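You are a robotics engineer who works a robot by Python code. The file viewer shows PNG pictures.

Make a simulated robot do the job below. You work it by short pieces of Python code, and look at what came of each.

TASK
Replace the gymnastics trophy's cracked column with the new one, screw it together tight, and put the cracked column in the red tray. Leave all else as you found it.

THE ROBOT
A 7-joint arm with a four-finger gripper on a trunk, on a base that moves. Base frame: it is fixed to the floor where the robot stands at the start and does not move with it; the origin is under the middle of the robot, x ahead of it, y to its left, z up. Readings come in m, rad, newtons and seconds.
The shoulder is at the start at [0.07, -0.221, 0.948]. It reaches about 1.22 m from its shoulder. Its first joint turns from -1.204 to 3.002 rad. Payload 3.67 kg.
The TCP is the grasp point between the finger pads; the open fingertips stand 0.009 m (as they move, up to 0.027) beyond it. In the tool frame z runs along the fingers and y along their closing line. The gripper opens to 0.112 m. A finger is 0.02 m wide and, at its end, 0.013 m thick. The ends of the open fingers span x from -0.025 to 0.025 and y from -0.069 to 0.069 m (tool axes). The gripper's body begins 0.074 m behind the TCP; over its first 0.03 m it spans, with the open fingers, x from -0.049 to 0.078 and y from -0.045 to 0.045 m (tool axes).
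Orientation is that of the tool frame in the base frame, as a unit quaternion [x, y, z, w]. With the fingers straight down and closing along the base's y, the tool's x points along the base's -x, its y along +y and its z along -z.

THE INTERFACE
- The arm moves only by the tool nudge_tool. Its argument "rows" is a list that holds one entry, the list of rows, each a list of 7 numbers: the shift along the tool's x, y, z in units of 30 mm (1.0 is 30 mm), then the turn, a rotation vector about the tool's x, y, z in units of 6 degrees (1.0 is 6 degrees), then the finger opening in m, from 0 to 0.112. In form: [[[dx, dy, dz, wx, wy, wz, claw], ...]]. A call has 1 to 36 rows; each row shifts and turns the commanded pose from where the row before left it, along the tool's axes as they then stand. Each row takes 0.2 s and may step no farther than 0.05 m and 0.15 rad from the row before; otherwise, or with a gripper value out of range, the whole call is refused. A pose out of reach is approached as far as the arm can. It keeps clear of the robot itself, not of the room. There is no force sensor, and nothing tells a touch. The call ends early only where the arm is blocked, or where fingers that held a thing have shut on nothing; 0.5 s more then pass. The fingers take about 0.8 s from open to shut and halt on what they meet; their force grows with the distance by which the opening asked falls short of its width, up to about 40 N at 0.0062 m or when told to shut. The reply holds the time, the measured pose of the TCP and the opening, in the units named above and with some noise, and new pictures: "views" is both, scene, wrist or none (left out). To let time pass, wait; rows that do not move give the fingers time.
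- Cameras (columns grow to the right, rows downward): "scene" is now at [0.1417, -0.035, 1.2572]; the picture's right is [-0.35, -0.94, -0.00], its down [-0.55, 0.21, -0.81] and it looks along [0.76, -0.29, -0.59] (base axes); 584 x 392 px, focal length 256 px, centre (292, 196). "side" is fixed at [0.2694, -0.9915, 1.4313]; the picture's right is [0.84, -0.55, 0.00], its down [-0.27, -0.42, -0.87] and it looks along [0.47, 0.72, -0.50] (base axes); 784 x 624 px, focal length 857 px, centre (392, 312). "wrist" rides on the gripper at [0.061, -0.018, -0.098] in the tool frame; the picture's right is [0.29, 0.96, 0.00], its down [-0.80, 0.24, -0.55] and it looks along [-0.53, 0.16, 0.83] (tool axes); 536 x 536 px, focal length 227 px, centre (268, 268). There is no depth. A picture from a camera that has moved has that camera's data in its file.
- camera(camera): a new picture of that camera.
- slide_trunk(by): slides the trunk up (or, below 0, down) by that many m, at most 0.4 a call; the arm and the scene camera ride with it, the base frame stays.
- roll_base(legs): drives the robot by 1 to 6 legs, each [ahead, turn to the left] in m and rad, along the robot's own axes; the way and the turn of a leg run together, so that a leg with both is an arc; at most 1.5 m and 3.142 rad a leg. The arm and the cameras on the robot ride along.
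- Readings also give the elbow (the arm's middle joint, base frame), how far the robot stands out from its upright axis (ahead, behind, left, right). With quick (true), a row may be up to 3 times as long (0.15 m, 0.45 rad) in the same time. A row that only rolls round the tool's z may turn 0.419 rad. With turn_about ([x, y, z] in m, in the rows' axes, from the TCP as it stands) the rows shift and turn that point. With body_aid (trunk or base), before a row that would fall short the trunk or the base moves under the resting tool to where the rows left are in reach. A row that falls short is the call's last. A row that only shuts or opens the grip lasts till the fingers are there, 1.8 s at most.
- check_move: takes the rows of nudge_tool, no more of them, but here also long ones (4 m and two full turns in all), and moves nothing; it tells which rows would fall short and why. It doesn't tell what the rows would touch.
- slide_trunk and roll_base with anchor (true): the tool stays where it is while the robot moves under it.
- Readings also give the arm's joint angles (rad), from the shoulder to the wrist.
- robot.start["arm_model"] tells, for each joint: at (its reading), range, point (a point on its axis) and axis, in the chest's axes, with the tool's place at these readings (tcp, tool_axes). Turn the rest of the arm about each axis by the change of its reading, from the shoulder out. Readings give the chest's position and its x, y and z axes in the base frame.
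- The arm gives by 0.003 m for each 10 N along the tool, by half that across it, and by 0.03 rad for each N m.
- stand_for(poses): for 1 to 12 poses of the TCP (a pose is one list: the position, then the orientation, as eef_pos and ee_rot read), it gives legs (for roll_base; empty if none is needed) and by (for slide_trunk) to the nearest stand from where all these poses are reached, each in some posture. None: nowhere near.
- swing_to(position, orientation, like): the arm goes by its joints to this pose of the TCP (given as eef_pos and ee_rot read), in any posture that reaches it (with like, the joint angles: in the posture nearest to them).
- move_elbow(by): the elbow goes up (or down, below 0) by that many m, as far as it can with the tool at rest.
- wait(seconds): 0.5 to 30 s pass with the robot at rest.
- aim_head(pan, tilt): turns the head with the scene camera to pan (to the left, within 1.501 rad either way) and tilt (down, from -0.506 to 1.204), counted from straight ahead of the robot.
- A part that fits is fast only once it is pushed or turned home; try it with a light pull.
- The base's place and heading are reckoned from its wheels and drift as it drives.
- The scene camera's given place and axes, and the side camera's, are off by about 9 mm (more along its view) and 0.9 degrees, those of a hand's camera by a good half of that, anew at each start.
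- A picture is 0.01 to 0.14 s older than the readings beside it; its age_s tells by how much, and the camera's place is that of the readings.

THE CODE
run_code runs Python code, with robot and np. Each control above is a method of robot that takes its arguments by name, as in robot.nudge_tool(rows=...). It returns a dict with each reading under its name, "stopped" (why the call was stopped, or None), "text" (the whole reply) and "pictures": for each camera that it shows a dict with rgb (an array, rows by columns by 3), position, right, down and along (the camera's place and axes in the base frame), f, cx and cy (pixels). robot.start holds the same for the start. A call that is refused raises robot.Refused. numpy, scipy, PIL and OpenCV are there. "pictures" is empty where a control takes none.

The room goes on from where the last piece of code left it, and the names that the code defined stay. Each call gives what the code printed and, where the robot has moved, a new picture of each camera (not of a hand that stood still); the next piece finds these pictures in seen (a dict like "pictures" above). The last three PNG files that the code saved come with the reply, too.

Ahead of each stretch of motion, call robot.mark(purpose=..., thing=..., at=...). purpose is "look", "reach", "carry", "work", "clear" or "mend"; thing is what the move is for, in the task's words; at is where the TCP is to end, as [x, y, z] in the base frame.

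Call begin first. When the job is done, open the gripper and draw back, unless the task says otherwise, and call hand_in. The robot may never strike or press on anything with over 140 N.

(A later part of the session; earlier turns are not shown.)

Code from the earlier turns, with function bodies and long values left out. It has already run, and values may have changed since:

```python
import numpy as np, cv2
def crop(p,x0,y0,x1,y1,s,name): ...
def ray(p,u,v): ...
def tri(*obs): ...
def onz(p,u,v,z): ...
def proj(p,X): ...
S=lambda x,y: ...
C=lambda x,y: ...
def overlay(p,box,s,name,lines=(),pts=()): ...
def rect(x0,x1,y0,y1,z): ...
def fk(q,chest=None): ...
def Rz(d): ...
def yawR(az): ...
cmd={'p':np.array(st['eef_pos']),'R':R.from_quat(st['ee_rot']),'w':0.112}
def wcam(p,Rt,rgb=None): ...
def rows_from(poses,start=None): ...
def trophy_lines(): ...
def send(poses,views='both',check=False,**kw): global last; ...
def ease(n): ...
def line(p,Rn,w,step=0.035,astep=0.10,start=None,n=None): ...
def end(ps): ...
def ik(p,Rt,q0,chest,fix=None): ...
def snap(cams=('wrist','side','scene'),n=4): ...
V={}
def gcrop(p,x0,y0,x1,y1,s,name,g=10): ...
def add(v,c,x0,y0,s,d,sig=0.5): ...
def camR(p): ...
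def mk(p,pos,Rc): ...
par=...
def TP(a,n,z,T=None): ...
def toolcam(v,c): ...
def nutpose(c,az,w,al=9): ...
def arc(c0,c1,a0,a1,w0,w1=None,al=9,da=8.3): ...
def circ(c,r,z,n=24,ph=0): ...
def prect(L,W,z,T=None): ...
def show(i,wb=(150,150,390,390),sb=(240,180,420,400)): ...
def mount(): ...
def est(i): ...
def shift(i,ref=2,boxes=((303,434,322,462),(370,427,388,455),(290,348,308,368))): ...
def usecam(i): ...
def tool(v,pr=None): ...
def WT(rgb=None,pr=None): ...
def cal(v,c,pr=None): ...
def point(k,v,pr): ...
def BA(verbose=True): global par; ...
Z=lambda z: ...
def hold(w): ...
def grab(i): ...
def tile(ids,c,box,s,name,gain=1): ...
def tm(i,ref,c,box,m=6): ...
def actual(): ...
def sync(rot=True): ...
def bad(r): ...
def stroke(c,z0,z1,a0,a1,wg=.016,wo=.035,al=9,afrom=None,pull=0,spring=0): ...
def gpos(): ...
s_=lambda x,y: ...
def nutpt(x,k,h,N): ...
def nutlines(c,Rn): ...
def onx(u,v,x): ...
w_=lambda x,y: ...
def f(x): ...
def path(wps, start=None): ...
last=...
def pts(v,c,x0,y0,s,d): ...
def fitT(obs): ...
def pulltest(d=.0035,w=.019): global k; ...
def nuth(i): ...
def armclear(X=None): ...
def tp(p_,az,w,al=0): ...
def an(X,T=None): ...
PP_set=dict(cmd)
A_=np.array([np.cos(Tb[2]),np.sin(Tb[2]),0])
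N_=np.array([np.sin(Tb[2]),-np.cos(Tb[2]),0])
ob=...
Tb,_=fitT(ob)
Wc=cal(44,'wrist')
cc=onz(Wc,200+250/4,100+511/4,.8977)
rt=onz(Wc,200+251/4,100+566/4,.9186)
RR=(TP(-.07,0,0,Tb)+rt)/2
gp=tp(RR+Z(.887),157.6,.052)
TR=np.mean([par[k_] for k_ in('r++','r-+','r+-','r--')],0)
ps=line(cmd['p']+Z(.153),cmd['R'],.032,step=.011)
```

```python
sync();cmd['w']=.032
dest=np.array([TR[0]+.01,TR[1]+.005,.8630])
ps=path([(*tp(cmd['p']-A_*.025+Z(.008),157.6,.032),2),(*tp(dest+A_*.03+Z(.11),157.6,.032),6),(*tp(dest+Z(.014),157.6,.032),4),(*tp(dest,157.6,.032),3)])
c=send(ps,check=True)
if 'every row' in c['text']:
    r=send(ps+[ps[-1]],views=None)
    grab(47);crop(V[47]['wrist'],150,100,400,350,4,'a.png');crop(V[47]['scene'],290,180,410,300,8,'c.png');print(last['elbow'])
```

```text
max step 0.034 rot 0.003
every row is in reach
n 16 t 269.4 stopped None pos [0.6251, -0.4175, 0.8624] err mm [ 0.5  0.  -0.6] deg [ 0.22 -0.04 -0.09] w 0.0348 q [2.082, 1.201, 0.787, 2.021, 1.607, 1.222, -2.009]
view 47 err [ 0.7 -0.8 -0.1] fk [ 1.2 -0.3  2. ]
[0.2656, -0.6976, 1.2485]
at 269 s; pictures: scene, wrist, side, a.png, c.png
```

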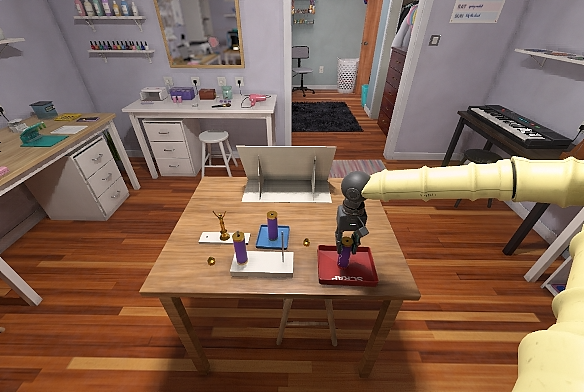

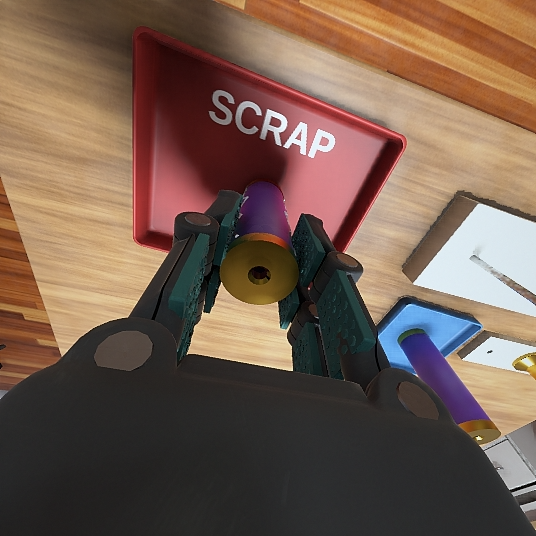

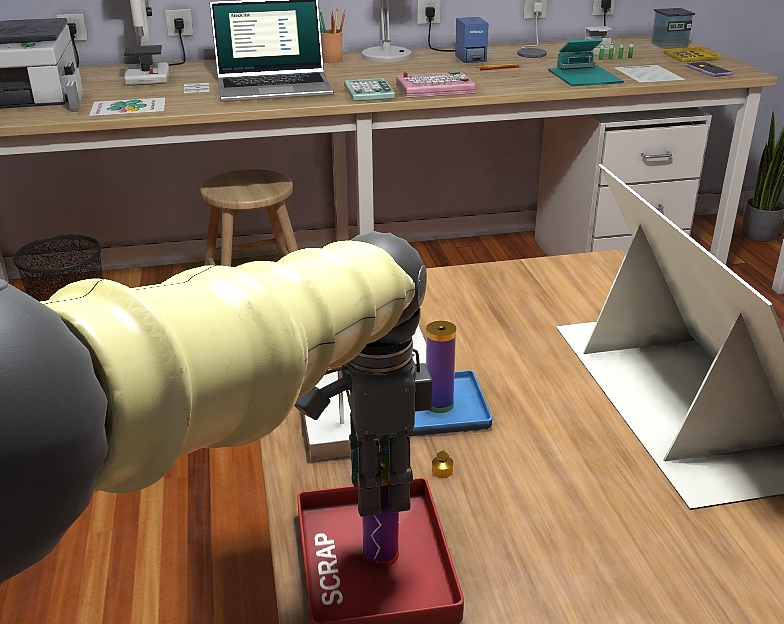

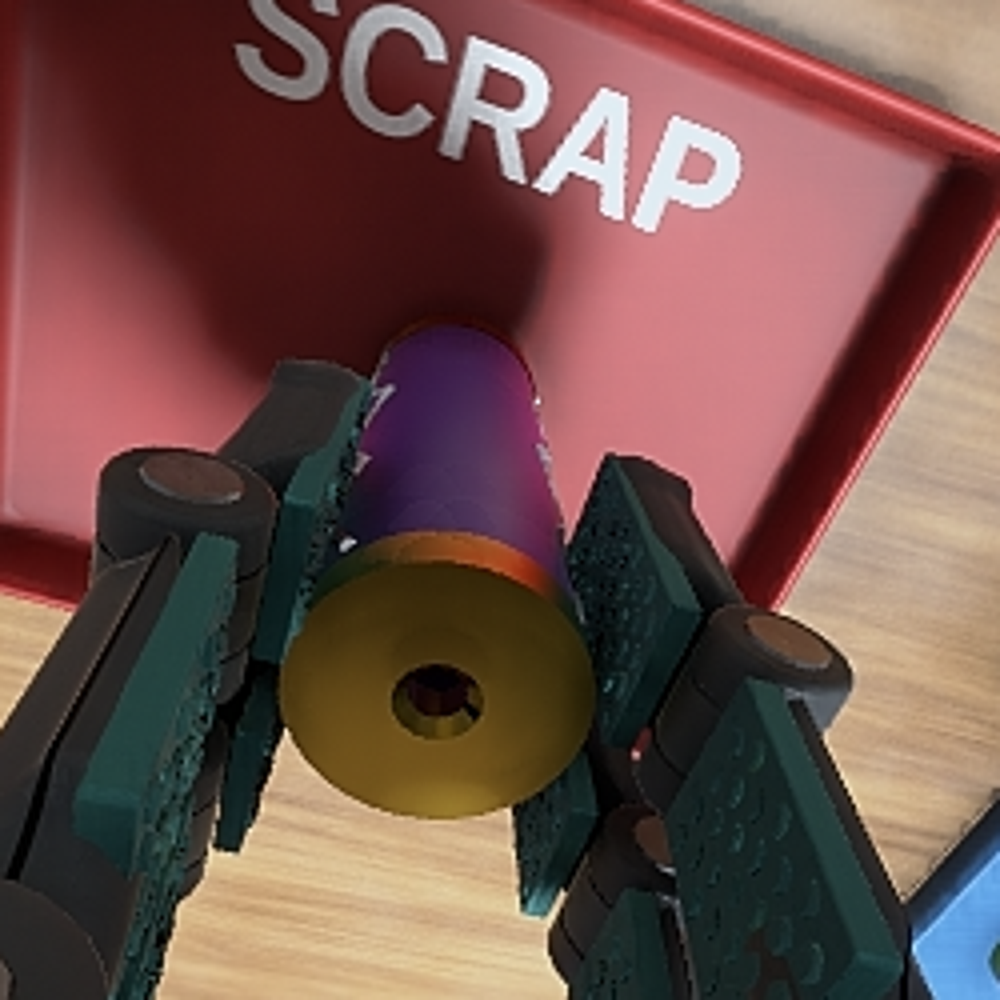

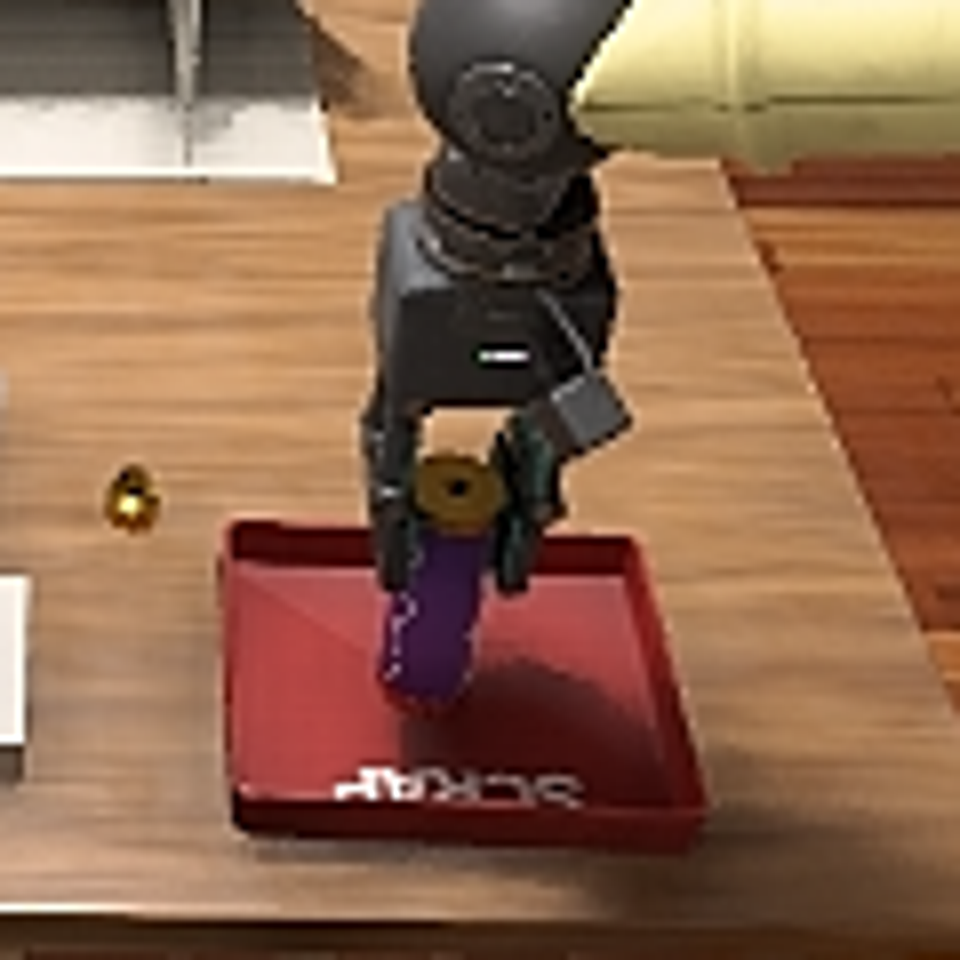

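```python
NEW=par['new'].copy()
sync();cmd['w']=.032
robot.mark(purpose='clear',thing='cracked column',at=(cmd['p']+Z(.11)).tolist())
ps=[hold(.064)];ps+=line(cmd['p']+Z(.11),cmd['R'],.064,step=.028,start=end(ps))
r=send(ps,views=None)
q0=np.array(last['joint angles']);ch=np.array(last['chest position'])
tgp=np.array([NEW[0],NEW[1],.955])
q1,c=ik(tgp,yawR(157.6),[2.2,.4,.4,1.6,2.5,.9,-2.1],ch,(4,2.55));print(q1.round(2),c)
zs=[fk(q0+(q1-q0)*u,ch)[0].round(3) for u in np.linspace(0,1,7)];print(zs)
robot.mark(purpose='reach',thing='new column',at=[NEW[0],NEW[1],.863])
if min(z[2] for z in zs)>.935 and c<1e-8:
    last=robot.swing_to(position=tgp.tolist(),orientation=yawR(157.6).as_quat().tolist(),like=q1.tolist());print(last['text'])
    sync();cmd['w']=.064;grab(48);crop(V[48]['wrist'],190,100,390,300,5,'a.png')
```

```text
n 5 t 271.5 stopped None pos [0.6237, -0.4176, 0.9722] err mm [-1.8  0.6 -1.4] deg [ 0.17 -0.07 -0.05] w 0.0641 q [2.239, 1.225, 0.838, 2.035, 1.724, 1.393, -2.033]
[ 2.27  0.3   0.33  1.55  2.55  0.87 -2.34] 1.448840435794198e-17
[array([ 0.625, -0.418,  0.973]), array([ 0.654, -0.381,  0.962]), array([ 0.683, -0.347,  0.953]), array([ 0.715, -0.317,  0.946]), array([ 0.751, -0.288,  0.944]), array([ 0.792, -0.26 ,  0.946]), array([ 0.838, -0.23 ,  0.955])]
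clock: 275.5
eef_pos: [0.8377, -0.2299, 0.954]
ee_rot: [0.194, 0.981, 0.001, -0.001]
gripper_width: 0.0641
joint angles: [2.272, 0.295, 0.325, 1.545, 2.559, 0.869, -2.354]
elbow: [0.475, -0.3622, 1.464]
trunk travel left (down, up): [-0.615, 0.225]
robot x, y, heading: [-0.0, 0.0013, -0.001]
stands out: [0.905, 0.28, 0.3, 0.446]
chest position: [0.0016, -0.0001, 1.1672]
chest axes: [[1.0, 0.0, -0.0005], [0.0, 1.0, 0.0002], [0.0005, -0.0002, 1.0]]
head pan, tilt: [-0.361, 0.628]
view 48 err [ 0.1 -0.5 -0.1] fk [-0.1  1.   0.3]
at 276 s; pictures: scene, wrist, side, a.png
```

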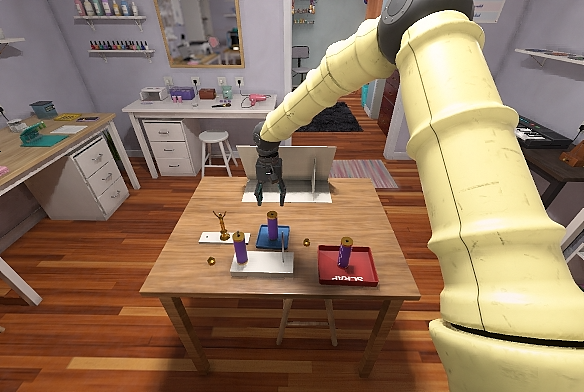

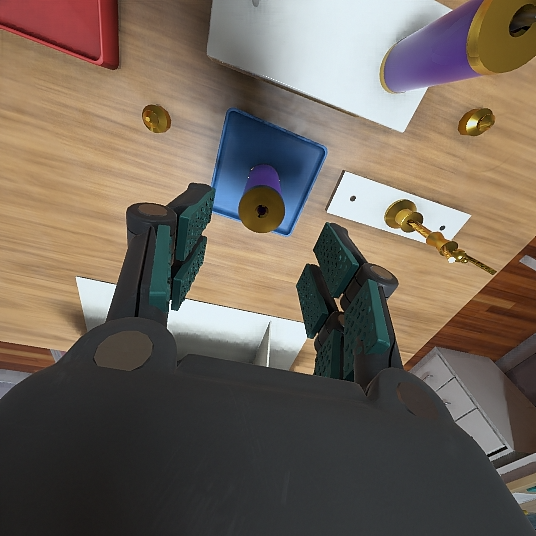

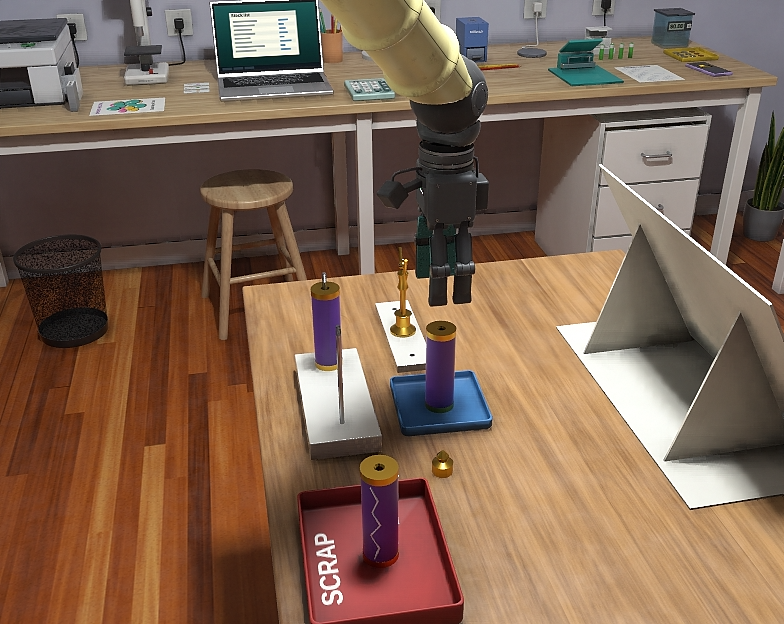

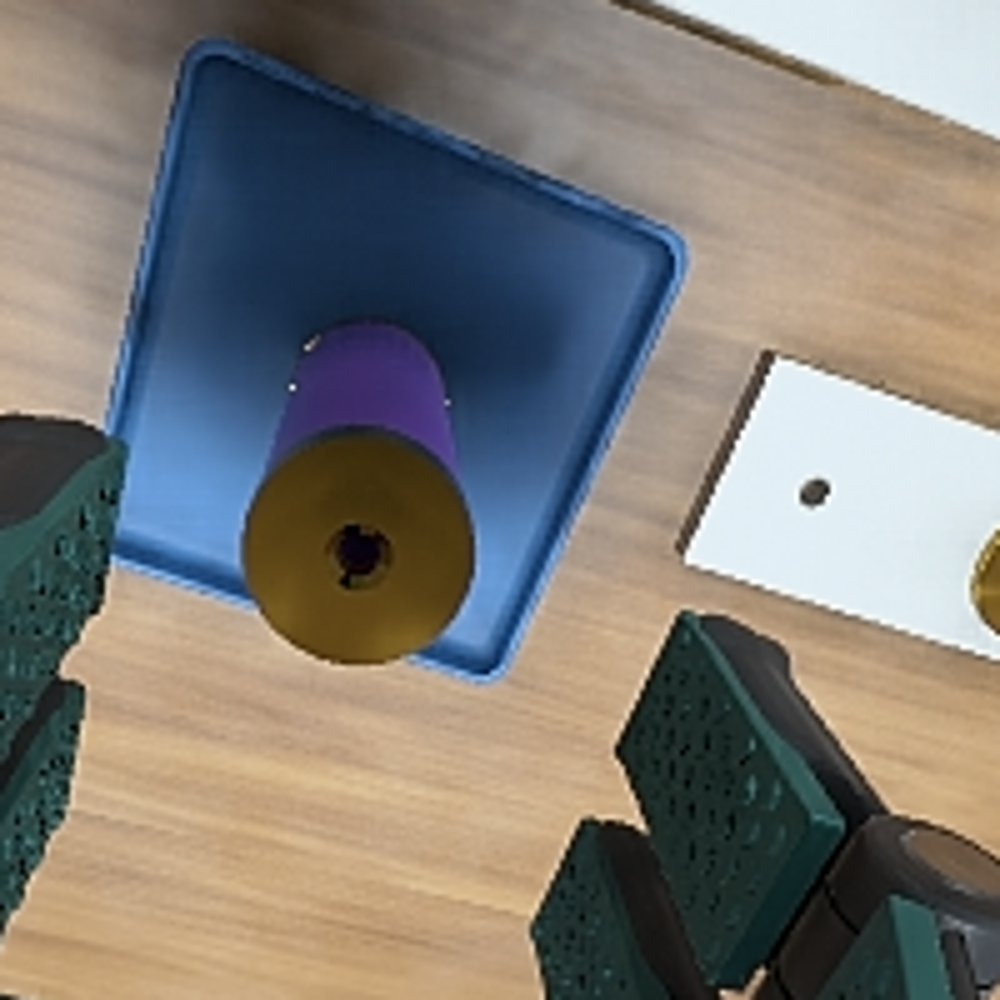

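```python
nc=onz(cal(48,'wrist'),190+359/5,100+555/5,.873);print(nc,NEW,tool(48)[0])
cmd['p'],cmd['R']=tool(48)
gp=tp(np.array([nc[0],nc[1],.8625]),157.6,.052)
r=send(line(*gp,step=.017)+[gp,(gp[0],gp[1],.031)],views=None)
grab(49);crop(V[49]['wrist'],150,100,400,350,4,'a.png')
print('top',tm(49,46,'wrist',(222,236,298,304)),'hole',tm(49,46,'wrist',(244,262,275,289)))
```

```text
[ 0.8379 -0.231   0.873 ] [ 0.83753651 -0.22993511  0.87291297] [ 0.83840778 -0.23041348  0.95439157]
n 8 t 277.9 stopped None pos [0.8371, -0.2314, 0.8642] err mm [-0.8 -0.4  1.7] deg [-0.13 -0.09  0.39] w 0.0351 q [2.136, 0.328, 0.37, 1.534, 2.421, 0.787, -2.269]
view 49 err [ 0.  -0.9  1.2] fk [0.5 0.3 1.3]
top (-0.1, 0.4, 0.95) hole (0.0, 0.2, 0.95)
at 278 s; pictures: scene, wrist, side, a.png
```

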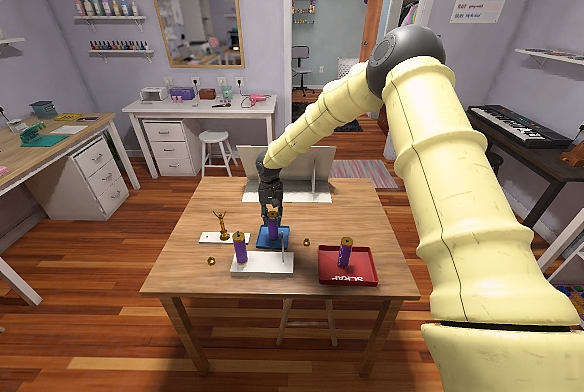

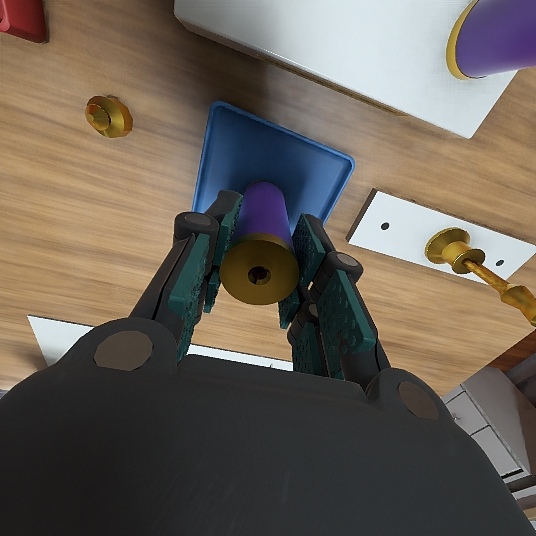

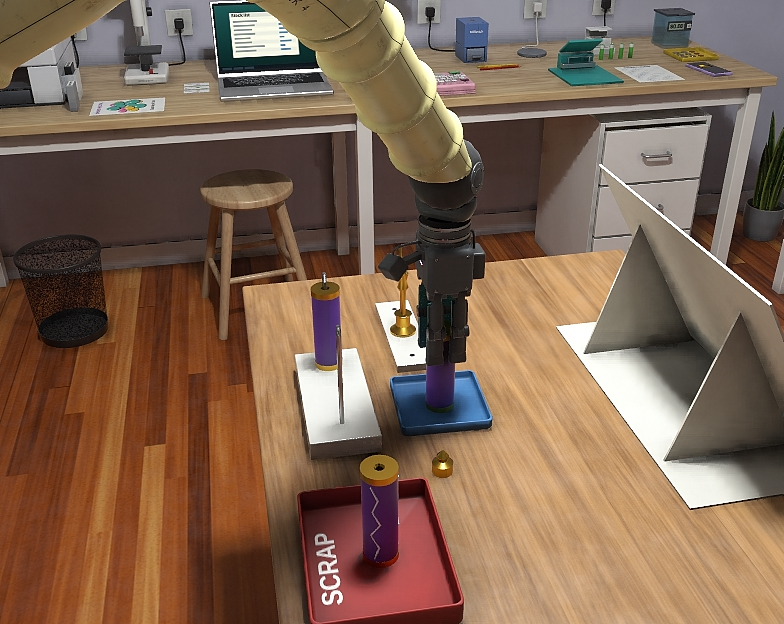

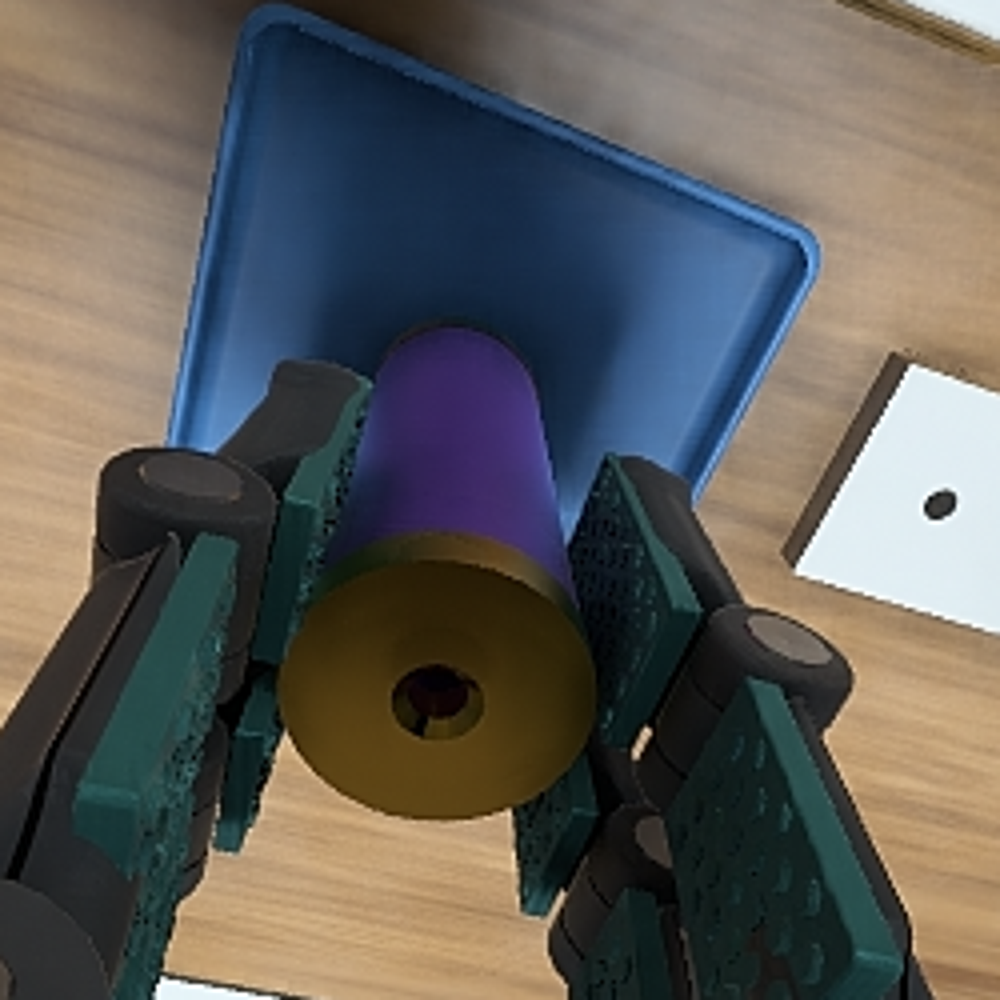

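```python
robot.mark(purpose='carry',thing='new column onto the rod',at=(RR+Z(.888)).tolist())
sync();cmd['w']=.031;p_=cmd['p']
ps=path([(*tp(p_+Z(.03),157.6,.031),2),(*tp(p_*.85+.15*(RR+Z(p_[2]))+Z(.15),157.6,.031),4),(*tp(RR+N_*.02+Z(1.052),157.6,.031),4),(*tp(RR+Z(1.037),157.6,.031),3)])
r=send(ps+[ps[-1]],views=None)
grab(50);crop(V[50]['wrist'],220,110,420,260,5,'a.png');crop(V[50]['side'],305,280,375,360,12,'b.png');crop(V[50]['scene'],255,190,315,280,10,'c.png')
```

```text
max step 0.036 rot 0.003
n 14 t 280.9 stopped None pos [0.691, -0.2196, 1.0362] err mm [-0.9  1.3 -0.8] deg [-0.2   0.16 -0.2 ] w 0.0351 q [2.566, 0.394, 0.332, 1.939, 2.44, 0.85, -2.152]
view 50 err [-0.1  1.2 -0.6] fk [-0.2  1.9  0.3]
at 281 s; pictures: scene, wrist, side, a.png, b.png, c.png
```

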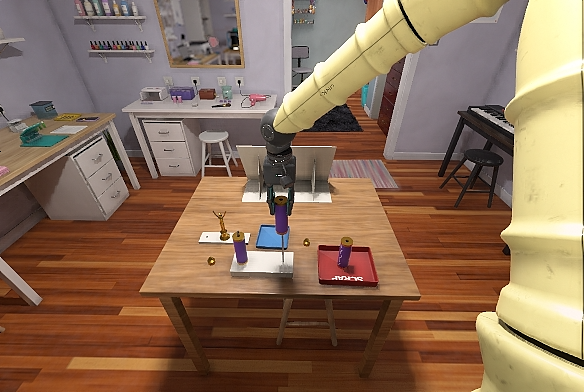

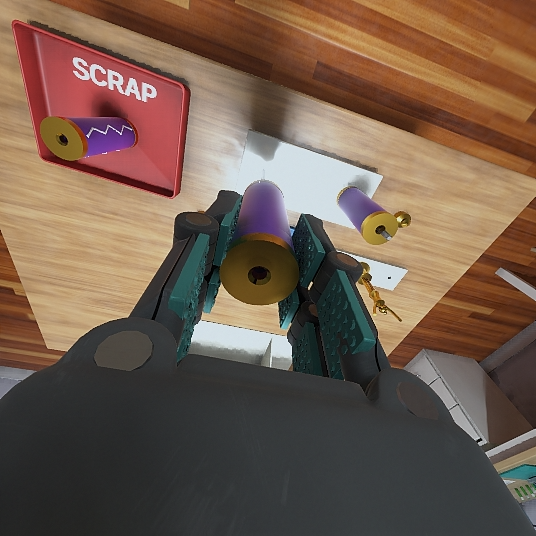

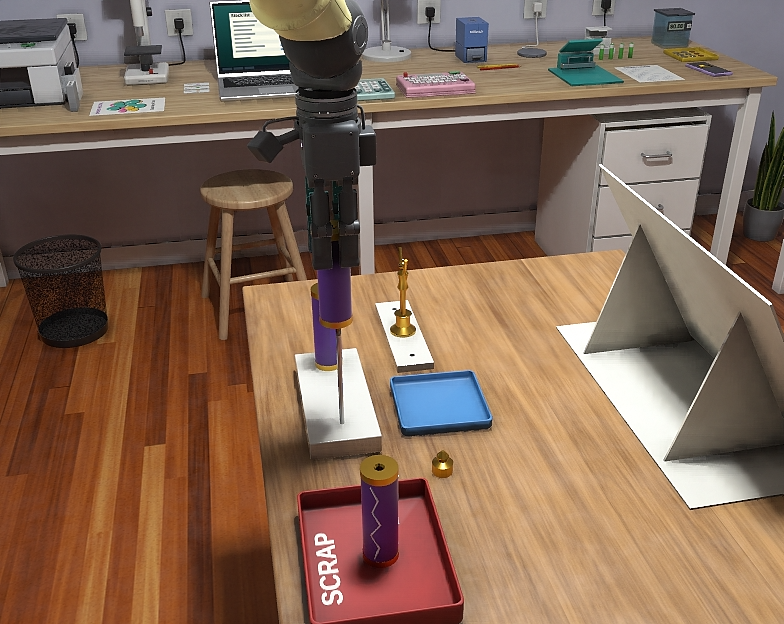

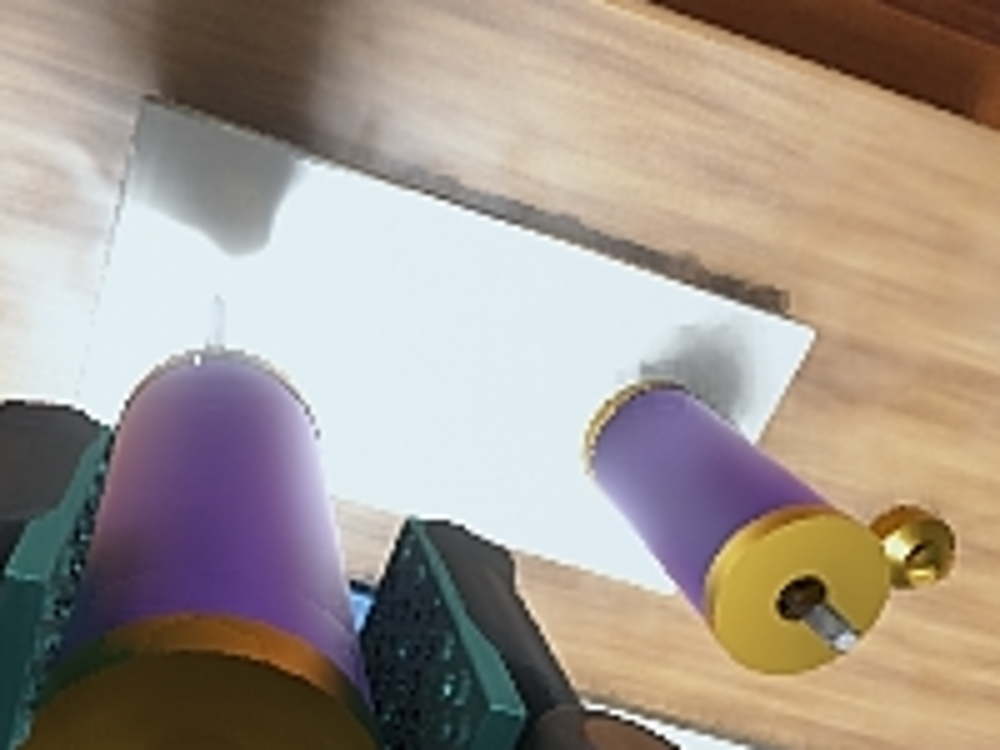

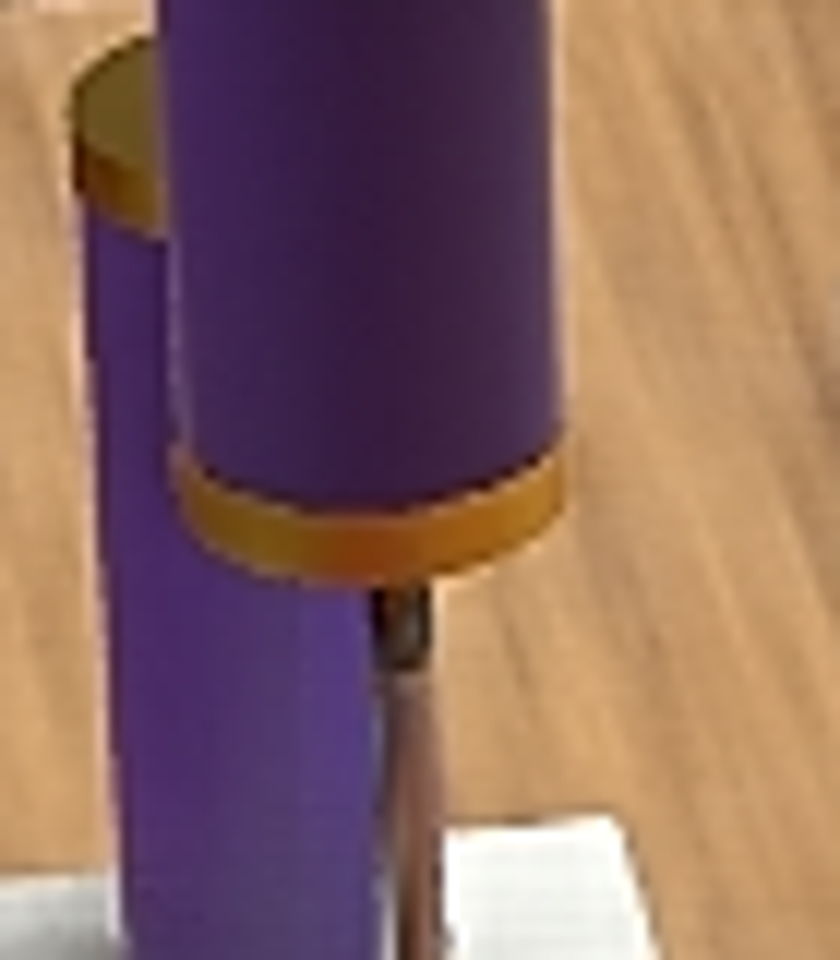

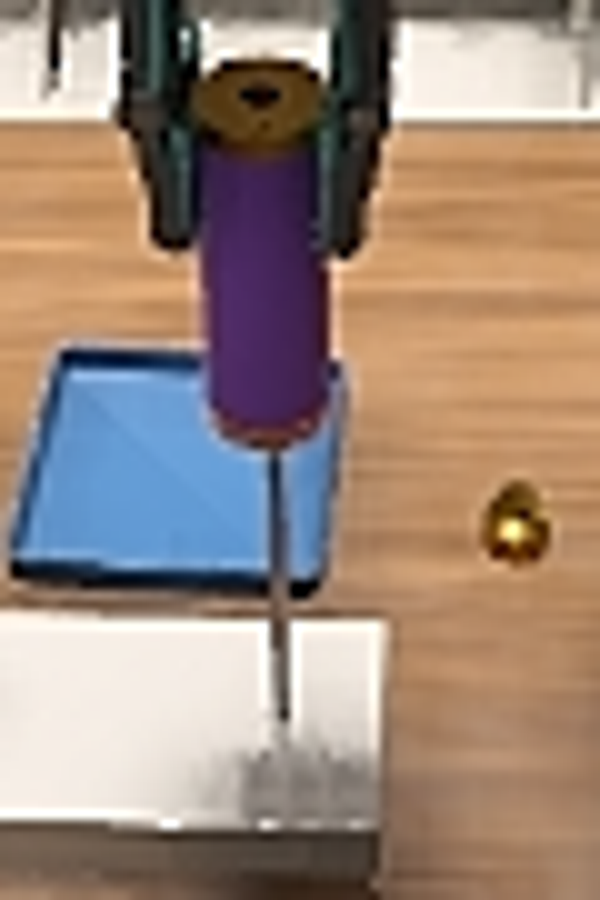

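```python
ob=pts(50,'wrist',220,110,5,{('bt',-1,-1):(146,98),('bt',1,-1):(818,331),('bt',1,1):(672,596),('rod',1):(851,643)})
ob+=pts(45,'wrist',150,100,4,{('bt',-1,-1):(348,141),('rod',-1):(433,820)})
ob+=pts(44,'wrist',200,100,4,{('bt',-1,-1):(179,128),('bt',-1,1):(110,455),('bt',1,-1):(875,373),('bt',1,1):(711,626),('rod',-1):(251,566),'new':(276,954)})
ob+=pts(44,'wrist',0,0,1,{('rod',1):(448.5,292.3)})
ob+=pts(40,'side',280,190,4,{('bt',1,-1):(59,659),('bt',-1,-1):(118,1015),('bt',-1,1):(405,984),('rod',-1):(232,545),('rod',1):(178,333)})
Tb,_=fitT(ob)
for v in(45,50):
    t,Rt=tool(v);b=t+Rt.apply([0,0,.112]);print(v,t.round(4),b.round(4),an(b),Rt.apply([0,0,1]).round(4),(proj(cal(50,'side'),b)-[305,280])*12,(proj(cal(50,'scene'),b)-[255,190])*10)
X=TP(-.07,0,.924,Tb);print((proj(cal(50,'side'),X)-[305,280])*12,(proj(cal(50,'scene'),X)-[255,190])*10)
overlay(WT(V[50]['wrist']['rgb']),(215,160,315,310),7,'a.png',[(circ([0,0],.019,z,40),'lime') for z in(-.0097,.112)])
```

```text
rms 0.74 base [ 0.7187 -0.1562] 67.62 plate [ 0.7187 -0.1562] 67.62 rod 0.9186
rods [ 0.6921 -0.2209  0.    ] [ 0.7454 -0.0915  0.    ]
44 [ 0.2  0.7 -0.2 -0.8  1.4 -0.2]
45 [-0.2  0.6 -0.1  2.1  0.  -0.9]
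50 [-0.7 -0.2 -0.9  0.2  1.   0.8]
45 [ 0.692  -0.2208  0.8878] [ 0.6926 -0.2208  0.7758] [-0.0697  0.0004] [ 0.0057 -0.0001 -1.    ] [ 449.72703297 1719.09546424] [283.57758106 719.17850643]
50 [ 0.6911 -0.2198  1.0355] [ 0.6909 -0.2201  0.9235] [-0.0696 -0.0015] [-0.0017 -0.0019 -1.    ] [378.88551909 513.11932181] [274.6749593  411.26320418]
[393.83094542 508.7752576 ] [276.08760885 406.73020664]
at 281 s; pictures: a.png
```

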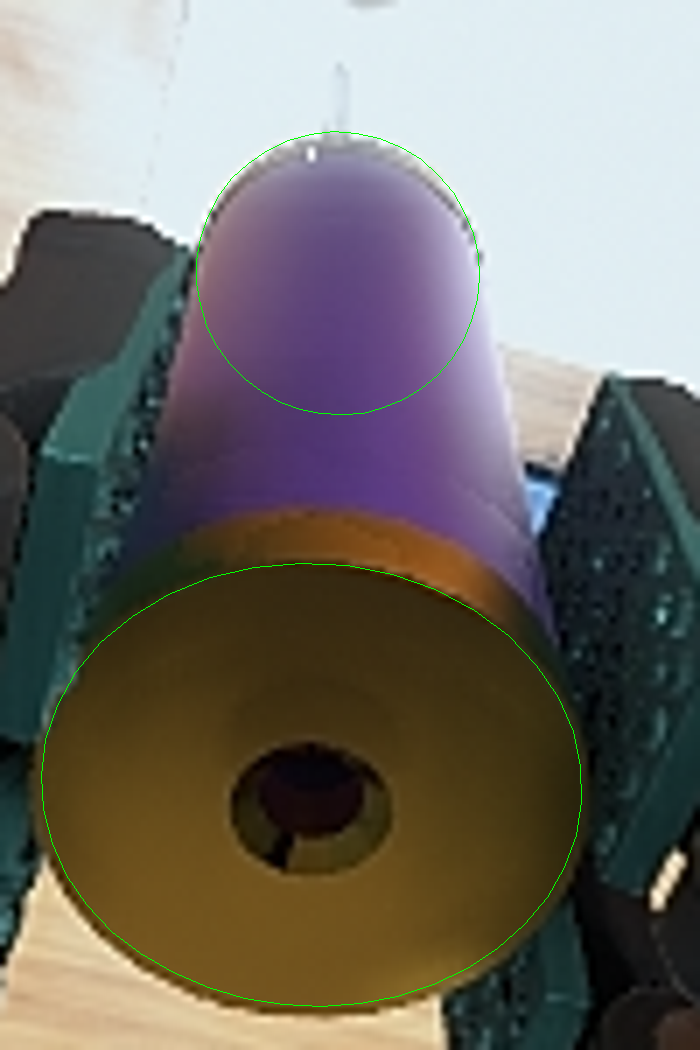

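```python
cmd['p'],cmd['R']=tool(50);p_=cmd['p']+N_*.0022-A_*.0006;Rv=yawR(157.6)
r=send([(p_+Z(z),Rv,.031) for z in(0,-.001,-.003,-.006,-.009,-.012,-.015)],views=None)
grab(51);shift(51,50);crop(V[51]['side'],305,280,375,360,12,'b.png');print('hole',tm(51,50,'wrist',(244,262,275,289)))
```

```text
n 7 t 282.9 stopped None pos [0.6915, -0.2211, 1.0206] err mm [-1.4  0.1  0.1] deg [-0.04 -0.22 -0.2 ] w 0.0351 q [2.543, 0.398, 0.328, 1.941, 2.419, 0.824, -2.142]
view 51 err [-0.4 -0.4  0.1] fk [ 0.7 -0.3  1.1]
base shift px [(0.0, -0.125, 1.0), (0.0, 0.0, 1.0), (0.0, 0.0, 1.0)]
hole (-0.1, 0.3, 0.98)
at 283 s; pictures: scene, wrist, side, b.png
```

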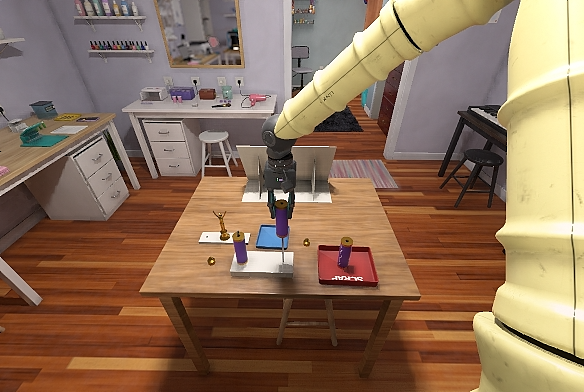

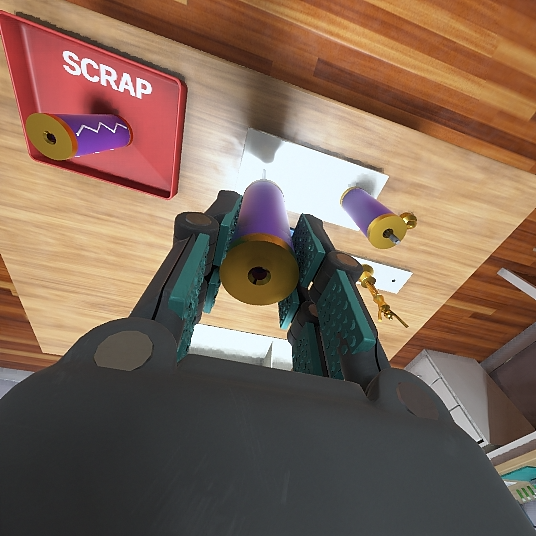

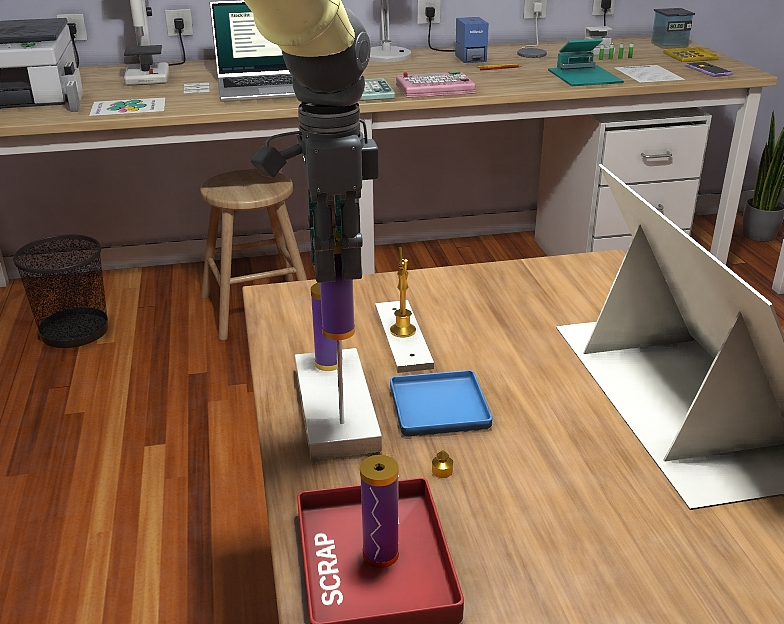

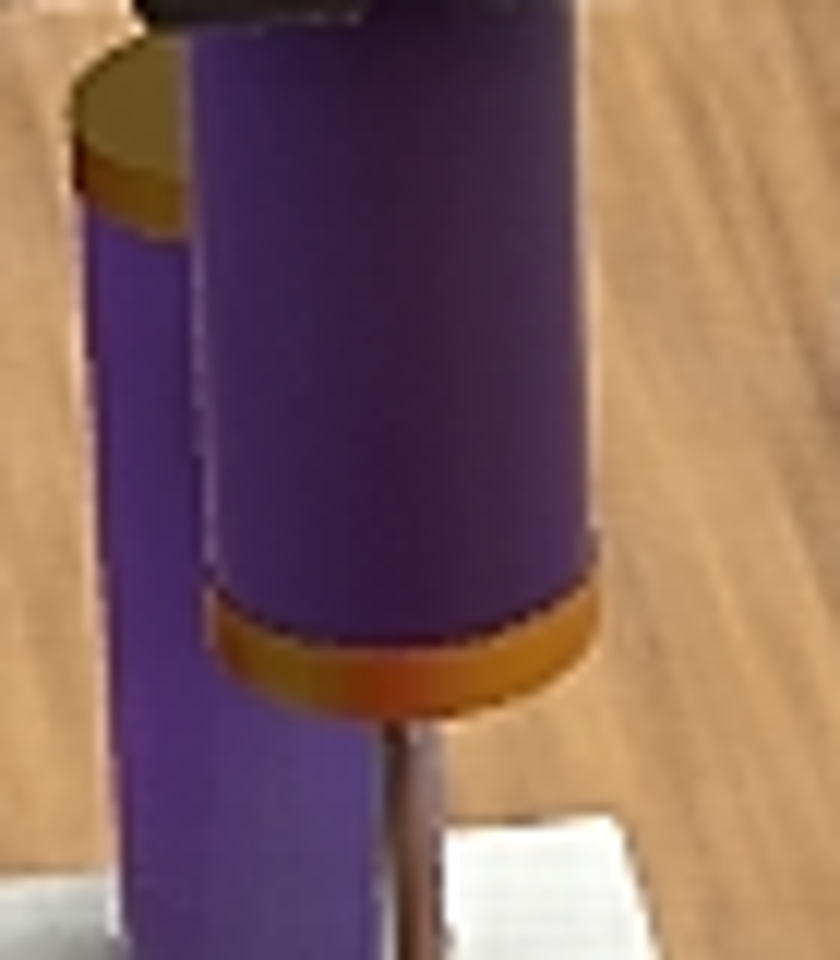

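```python
sync(False)
ps=path([(RR+Z(.924),Rv,.031,8),(RR+Z(.905),Rv,.031,4),(RR+Z(.8868),Rv,.031,4)])
r=send(ps+[ps[-1]],views=None)
grab(52);shift(52,44);crop(V[52]['wrist'],150,100,400,350,4,'a.png');crop(V[52]['side'],280,240,500,500,4,'b.png');print('top',tm(52,45,'wrist',(222,236,298,312)),'side foot',tm(52,45,'side',(324,418,362,436)))
```

```text
max step 0.015 rot 0.0
n 17 t 286.4 stopped None pos [0.691, -0.221, 0.8877] err mm [-0.9 -0.1  0.9] deg [-0.2  -0.43 -0.33] w 0.0351 q [2.354, 0.33, 0.267, 1.95, 2.325, 0.595, -2.065]
view 52 err [-0.   0.6  1.2] fk [0.4 0.7 1.1]
base shift px [(0.0, -0.125, 0.99), (-0.25, -1.25, 0.94), (0.0, 0.0, 1.0)]
top (-0.3, 0.4, 0.9) side foot (-0.9, -1.0, 0.97)
at 286 s; pictures: scene, wrist, side, a.png, b.png
```

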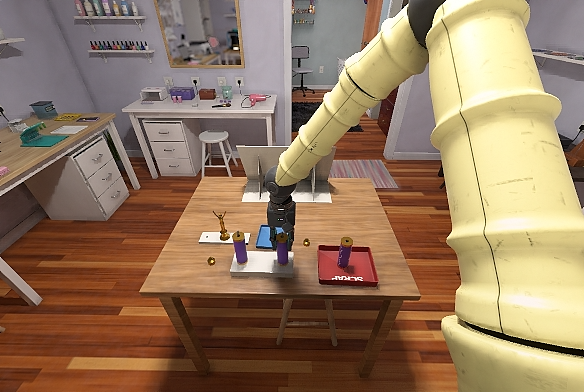

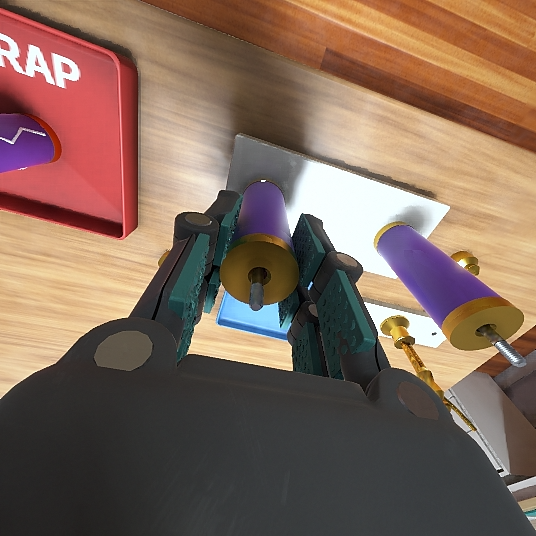

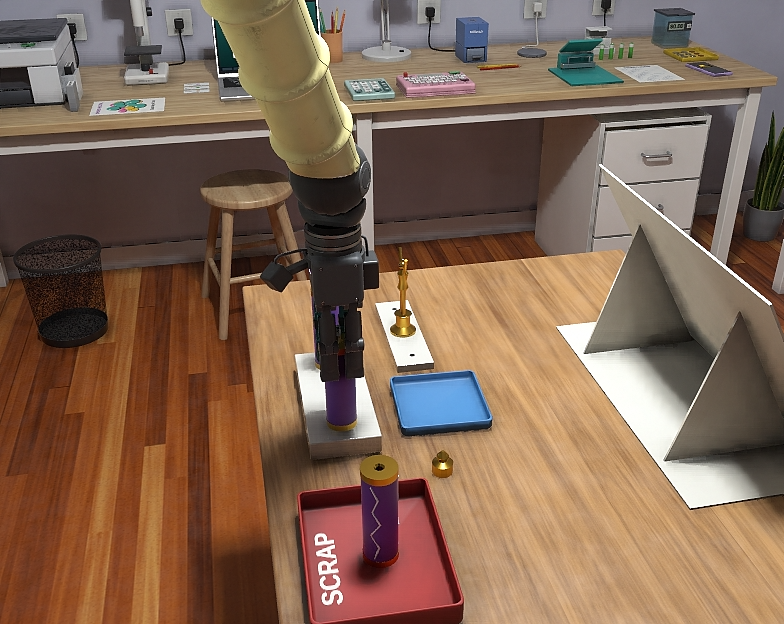

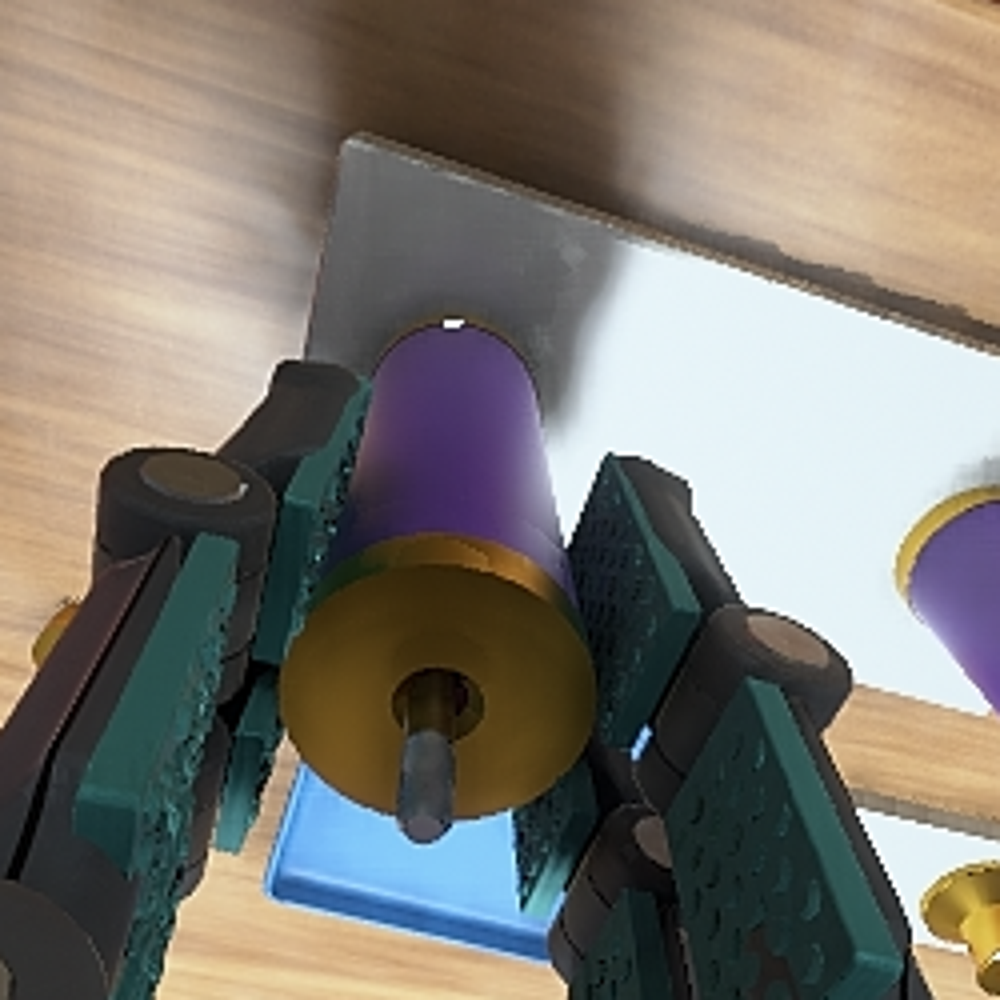

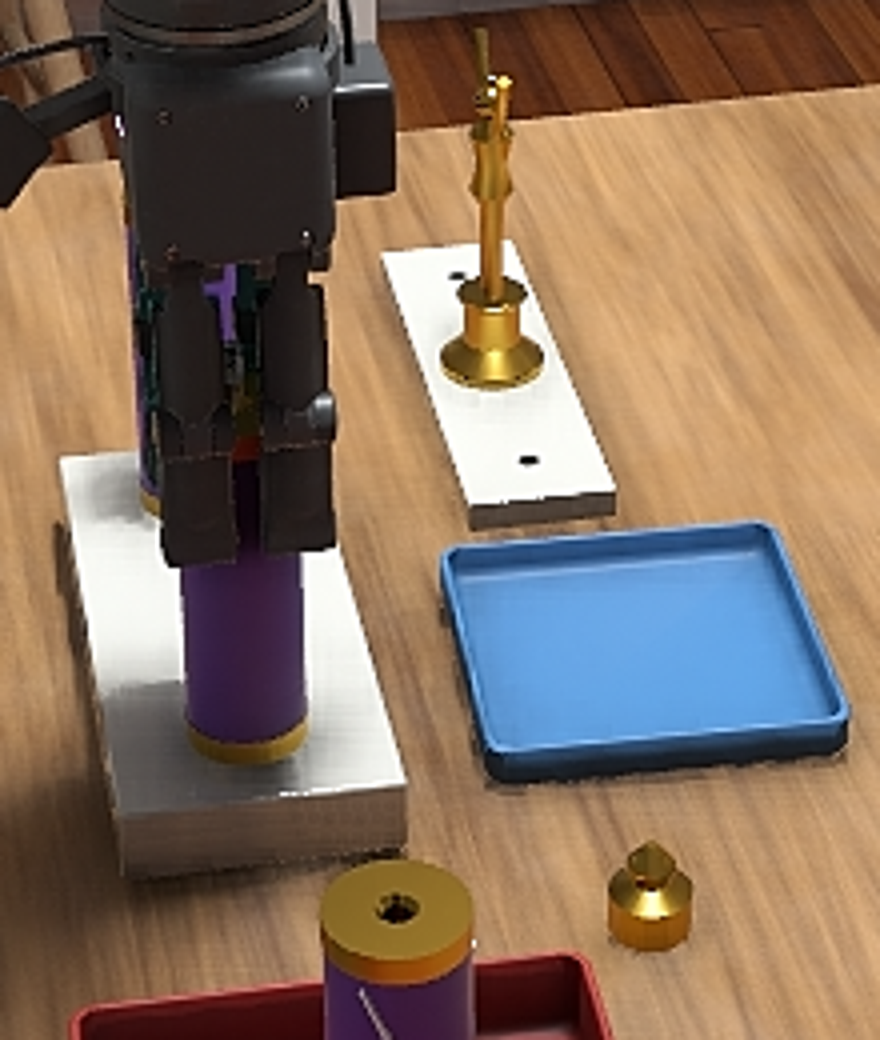

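```python
robot.mark(purpose='reach',thing='top plate of the trophy',at=PP_set['p'].tolist())
sync();cmd['w']=.031
ps=[hold(.062)]
Pg=PP_set['p'];Rg=PP_set['R']
ps+=path([(*tp(RR+Z(.965),157.6,.064),3),(*tp(TP(.12,.085,.985,Tb),105,.07),8),(Pg+A_*.012+Z(.15),Rg,.072,5),(Pg+A_*.004+Z(.025),Rg,.07,5)],start=end(ps))
r=send(ps,views=None)
grab(53);shift(53,44);crop(V[53]['wrist'],170,160,370,380,5,'a.png');crop(V[53]['side'],280,240,500,500,4,'b.png')
```

```text
max step 0.038 rot 0.131
n 22 t 291.7 stopped None pos [0.9259, 0.0243, 0.8011] err mm [-1.   2.1 -0.9] deg [0.41 0.3  0.21] w 0.0713 q [1.824, -0.01, 0.599, 1.03, 2.421, 1.0, -0.548]
view 53 err [-0.1  1.8 -1. ] fk [0.7 2.6 0.8]
base shift px [(0.125, -0.25, 0.88), (-0.25, -1.25, 0.94), (-0.125, 0.125, 1.0)]
at 292 s; pictures: scene, wrist, side, a.png, b.png
```

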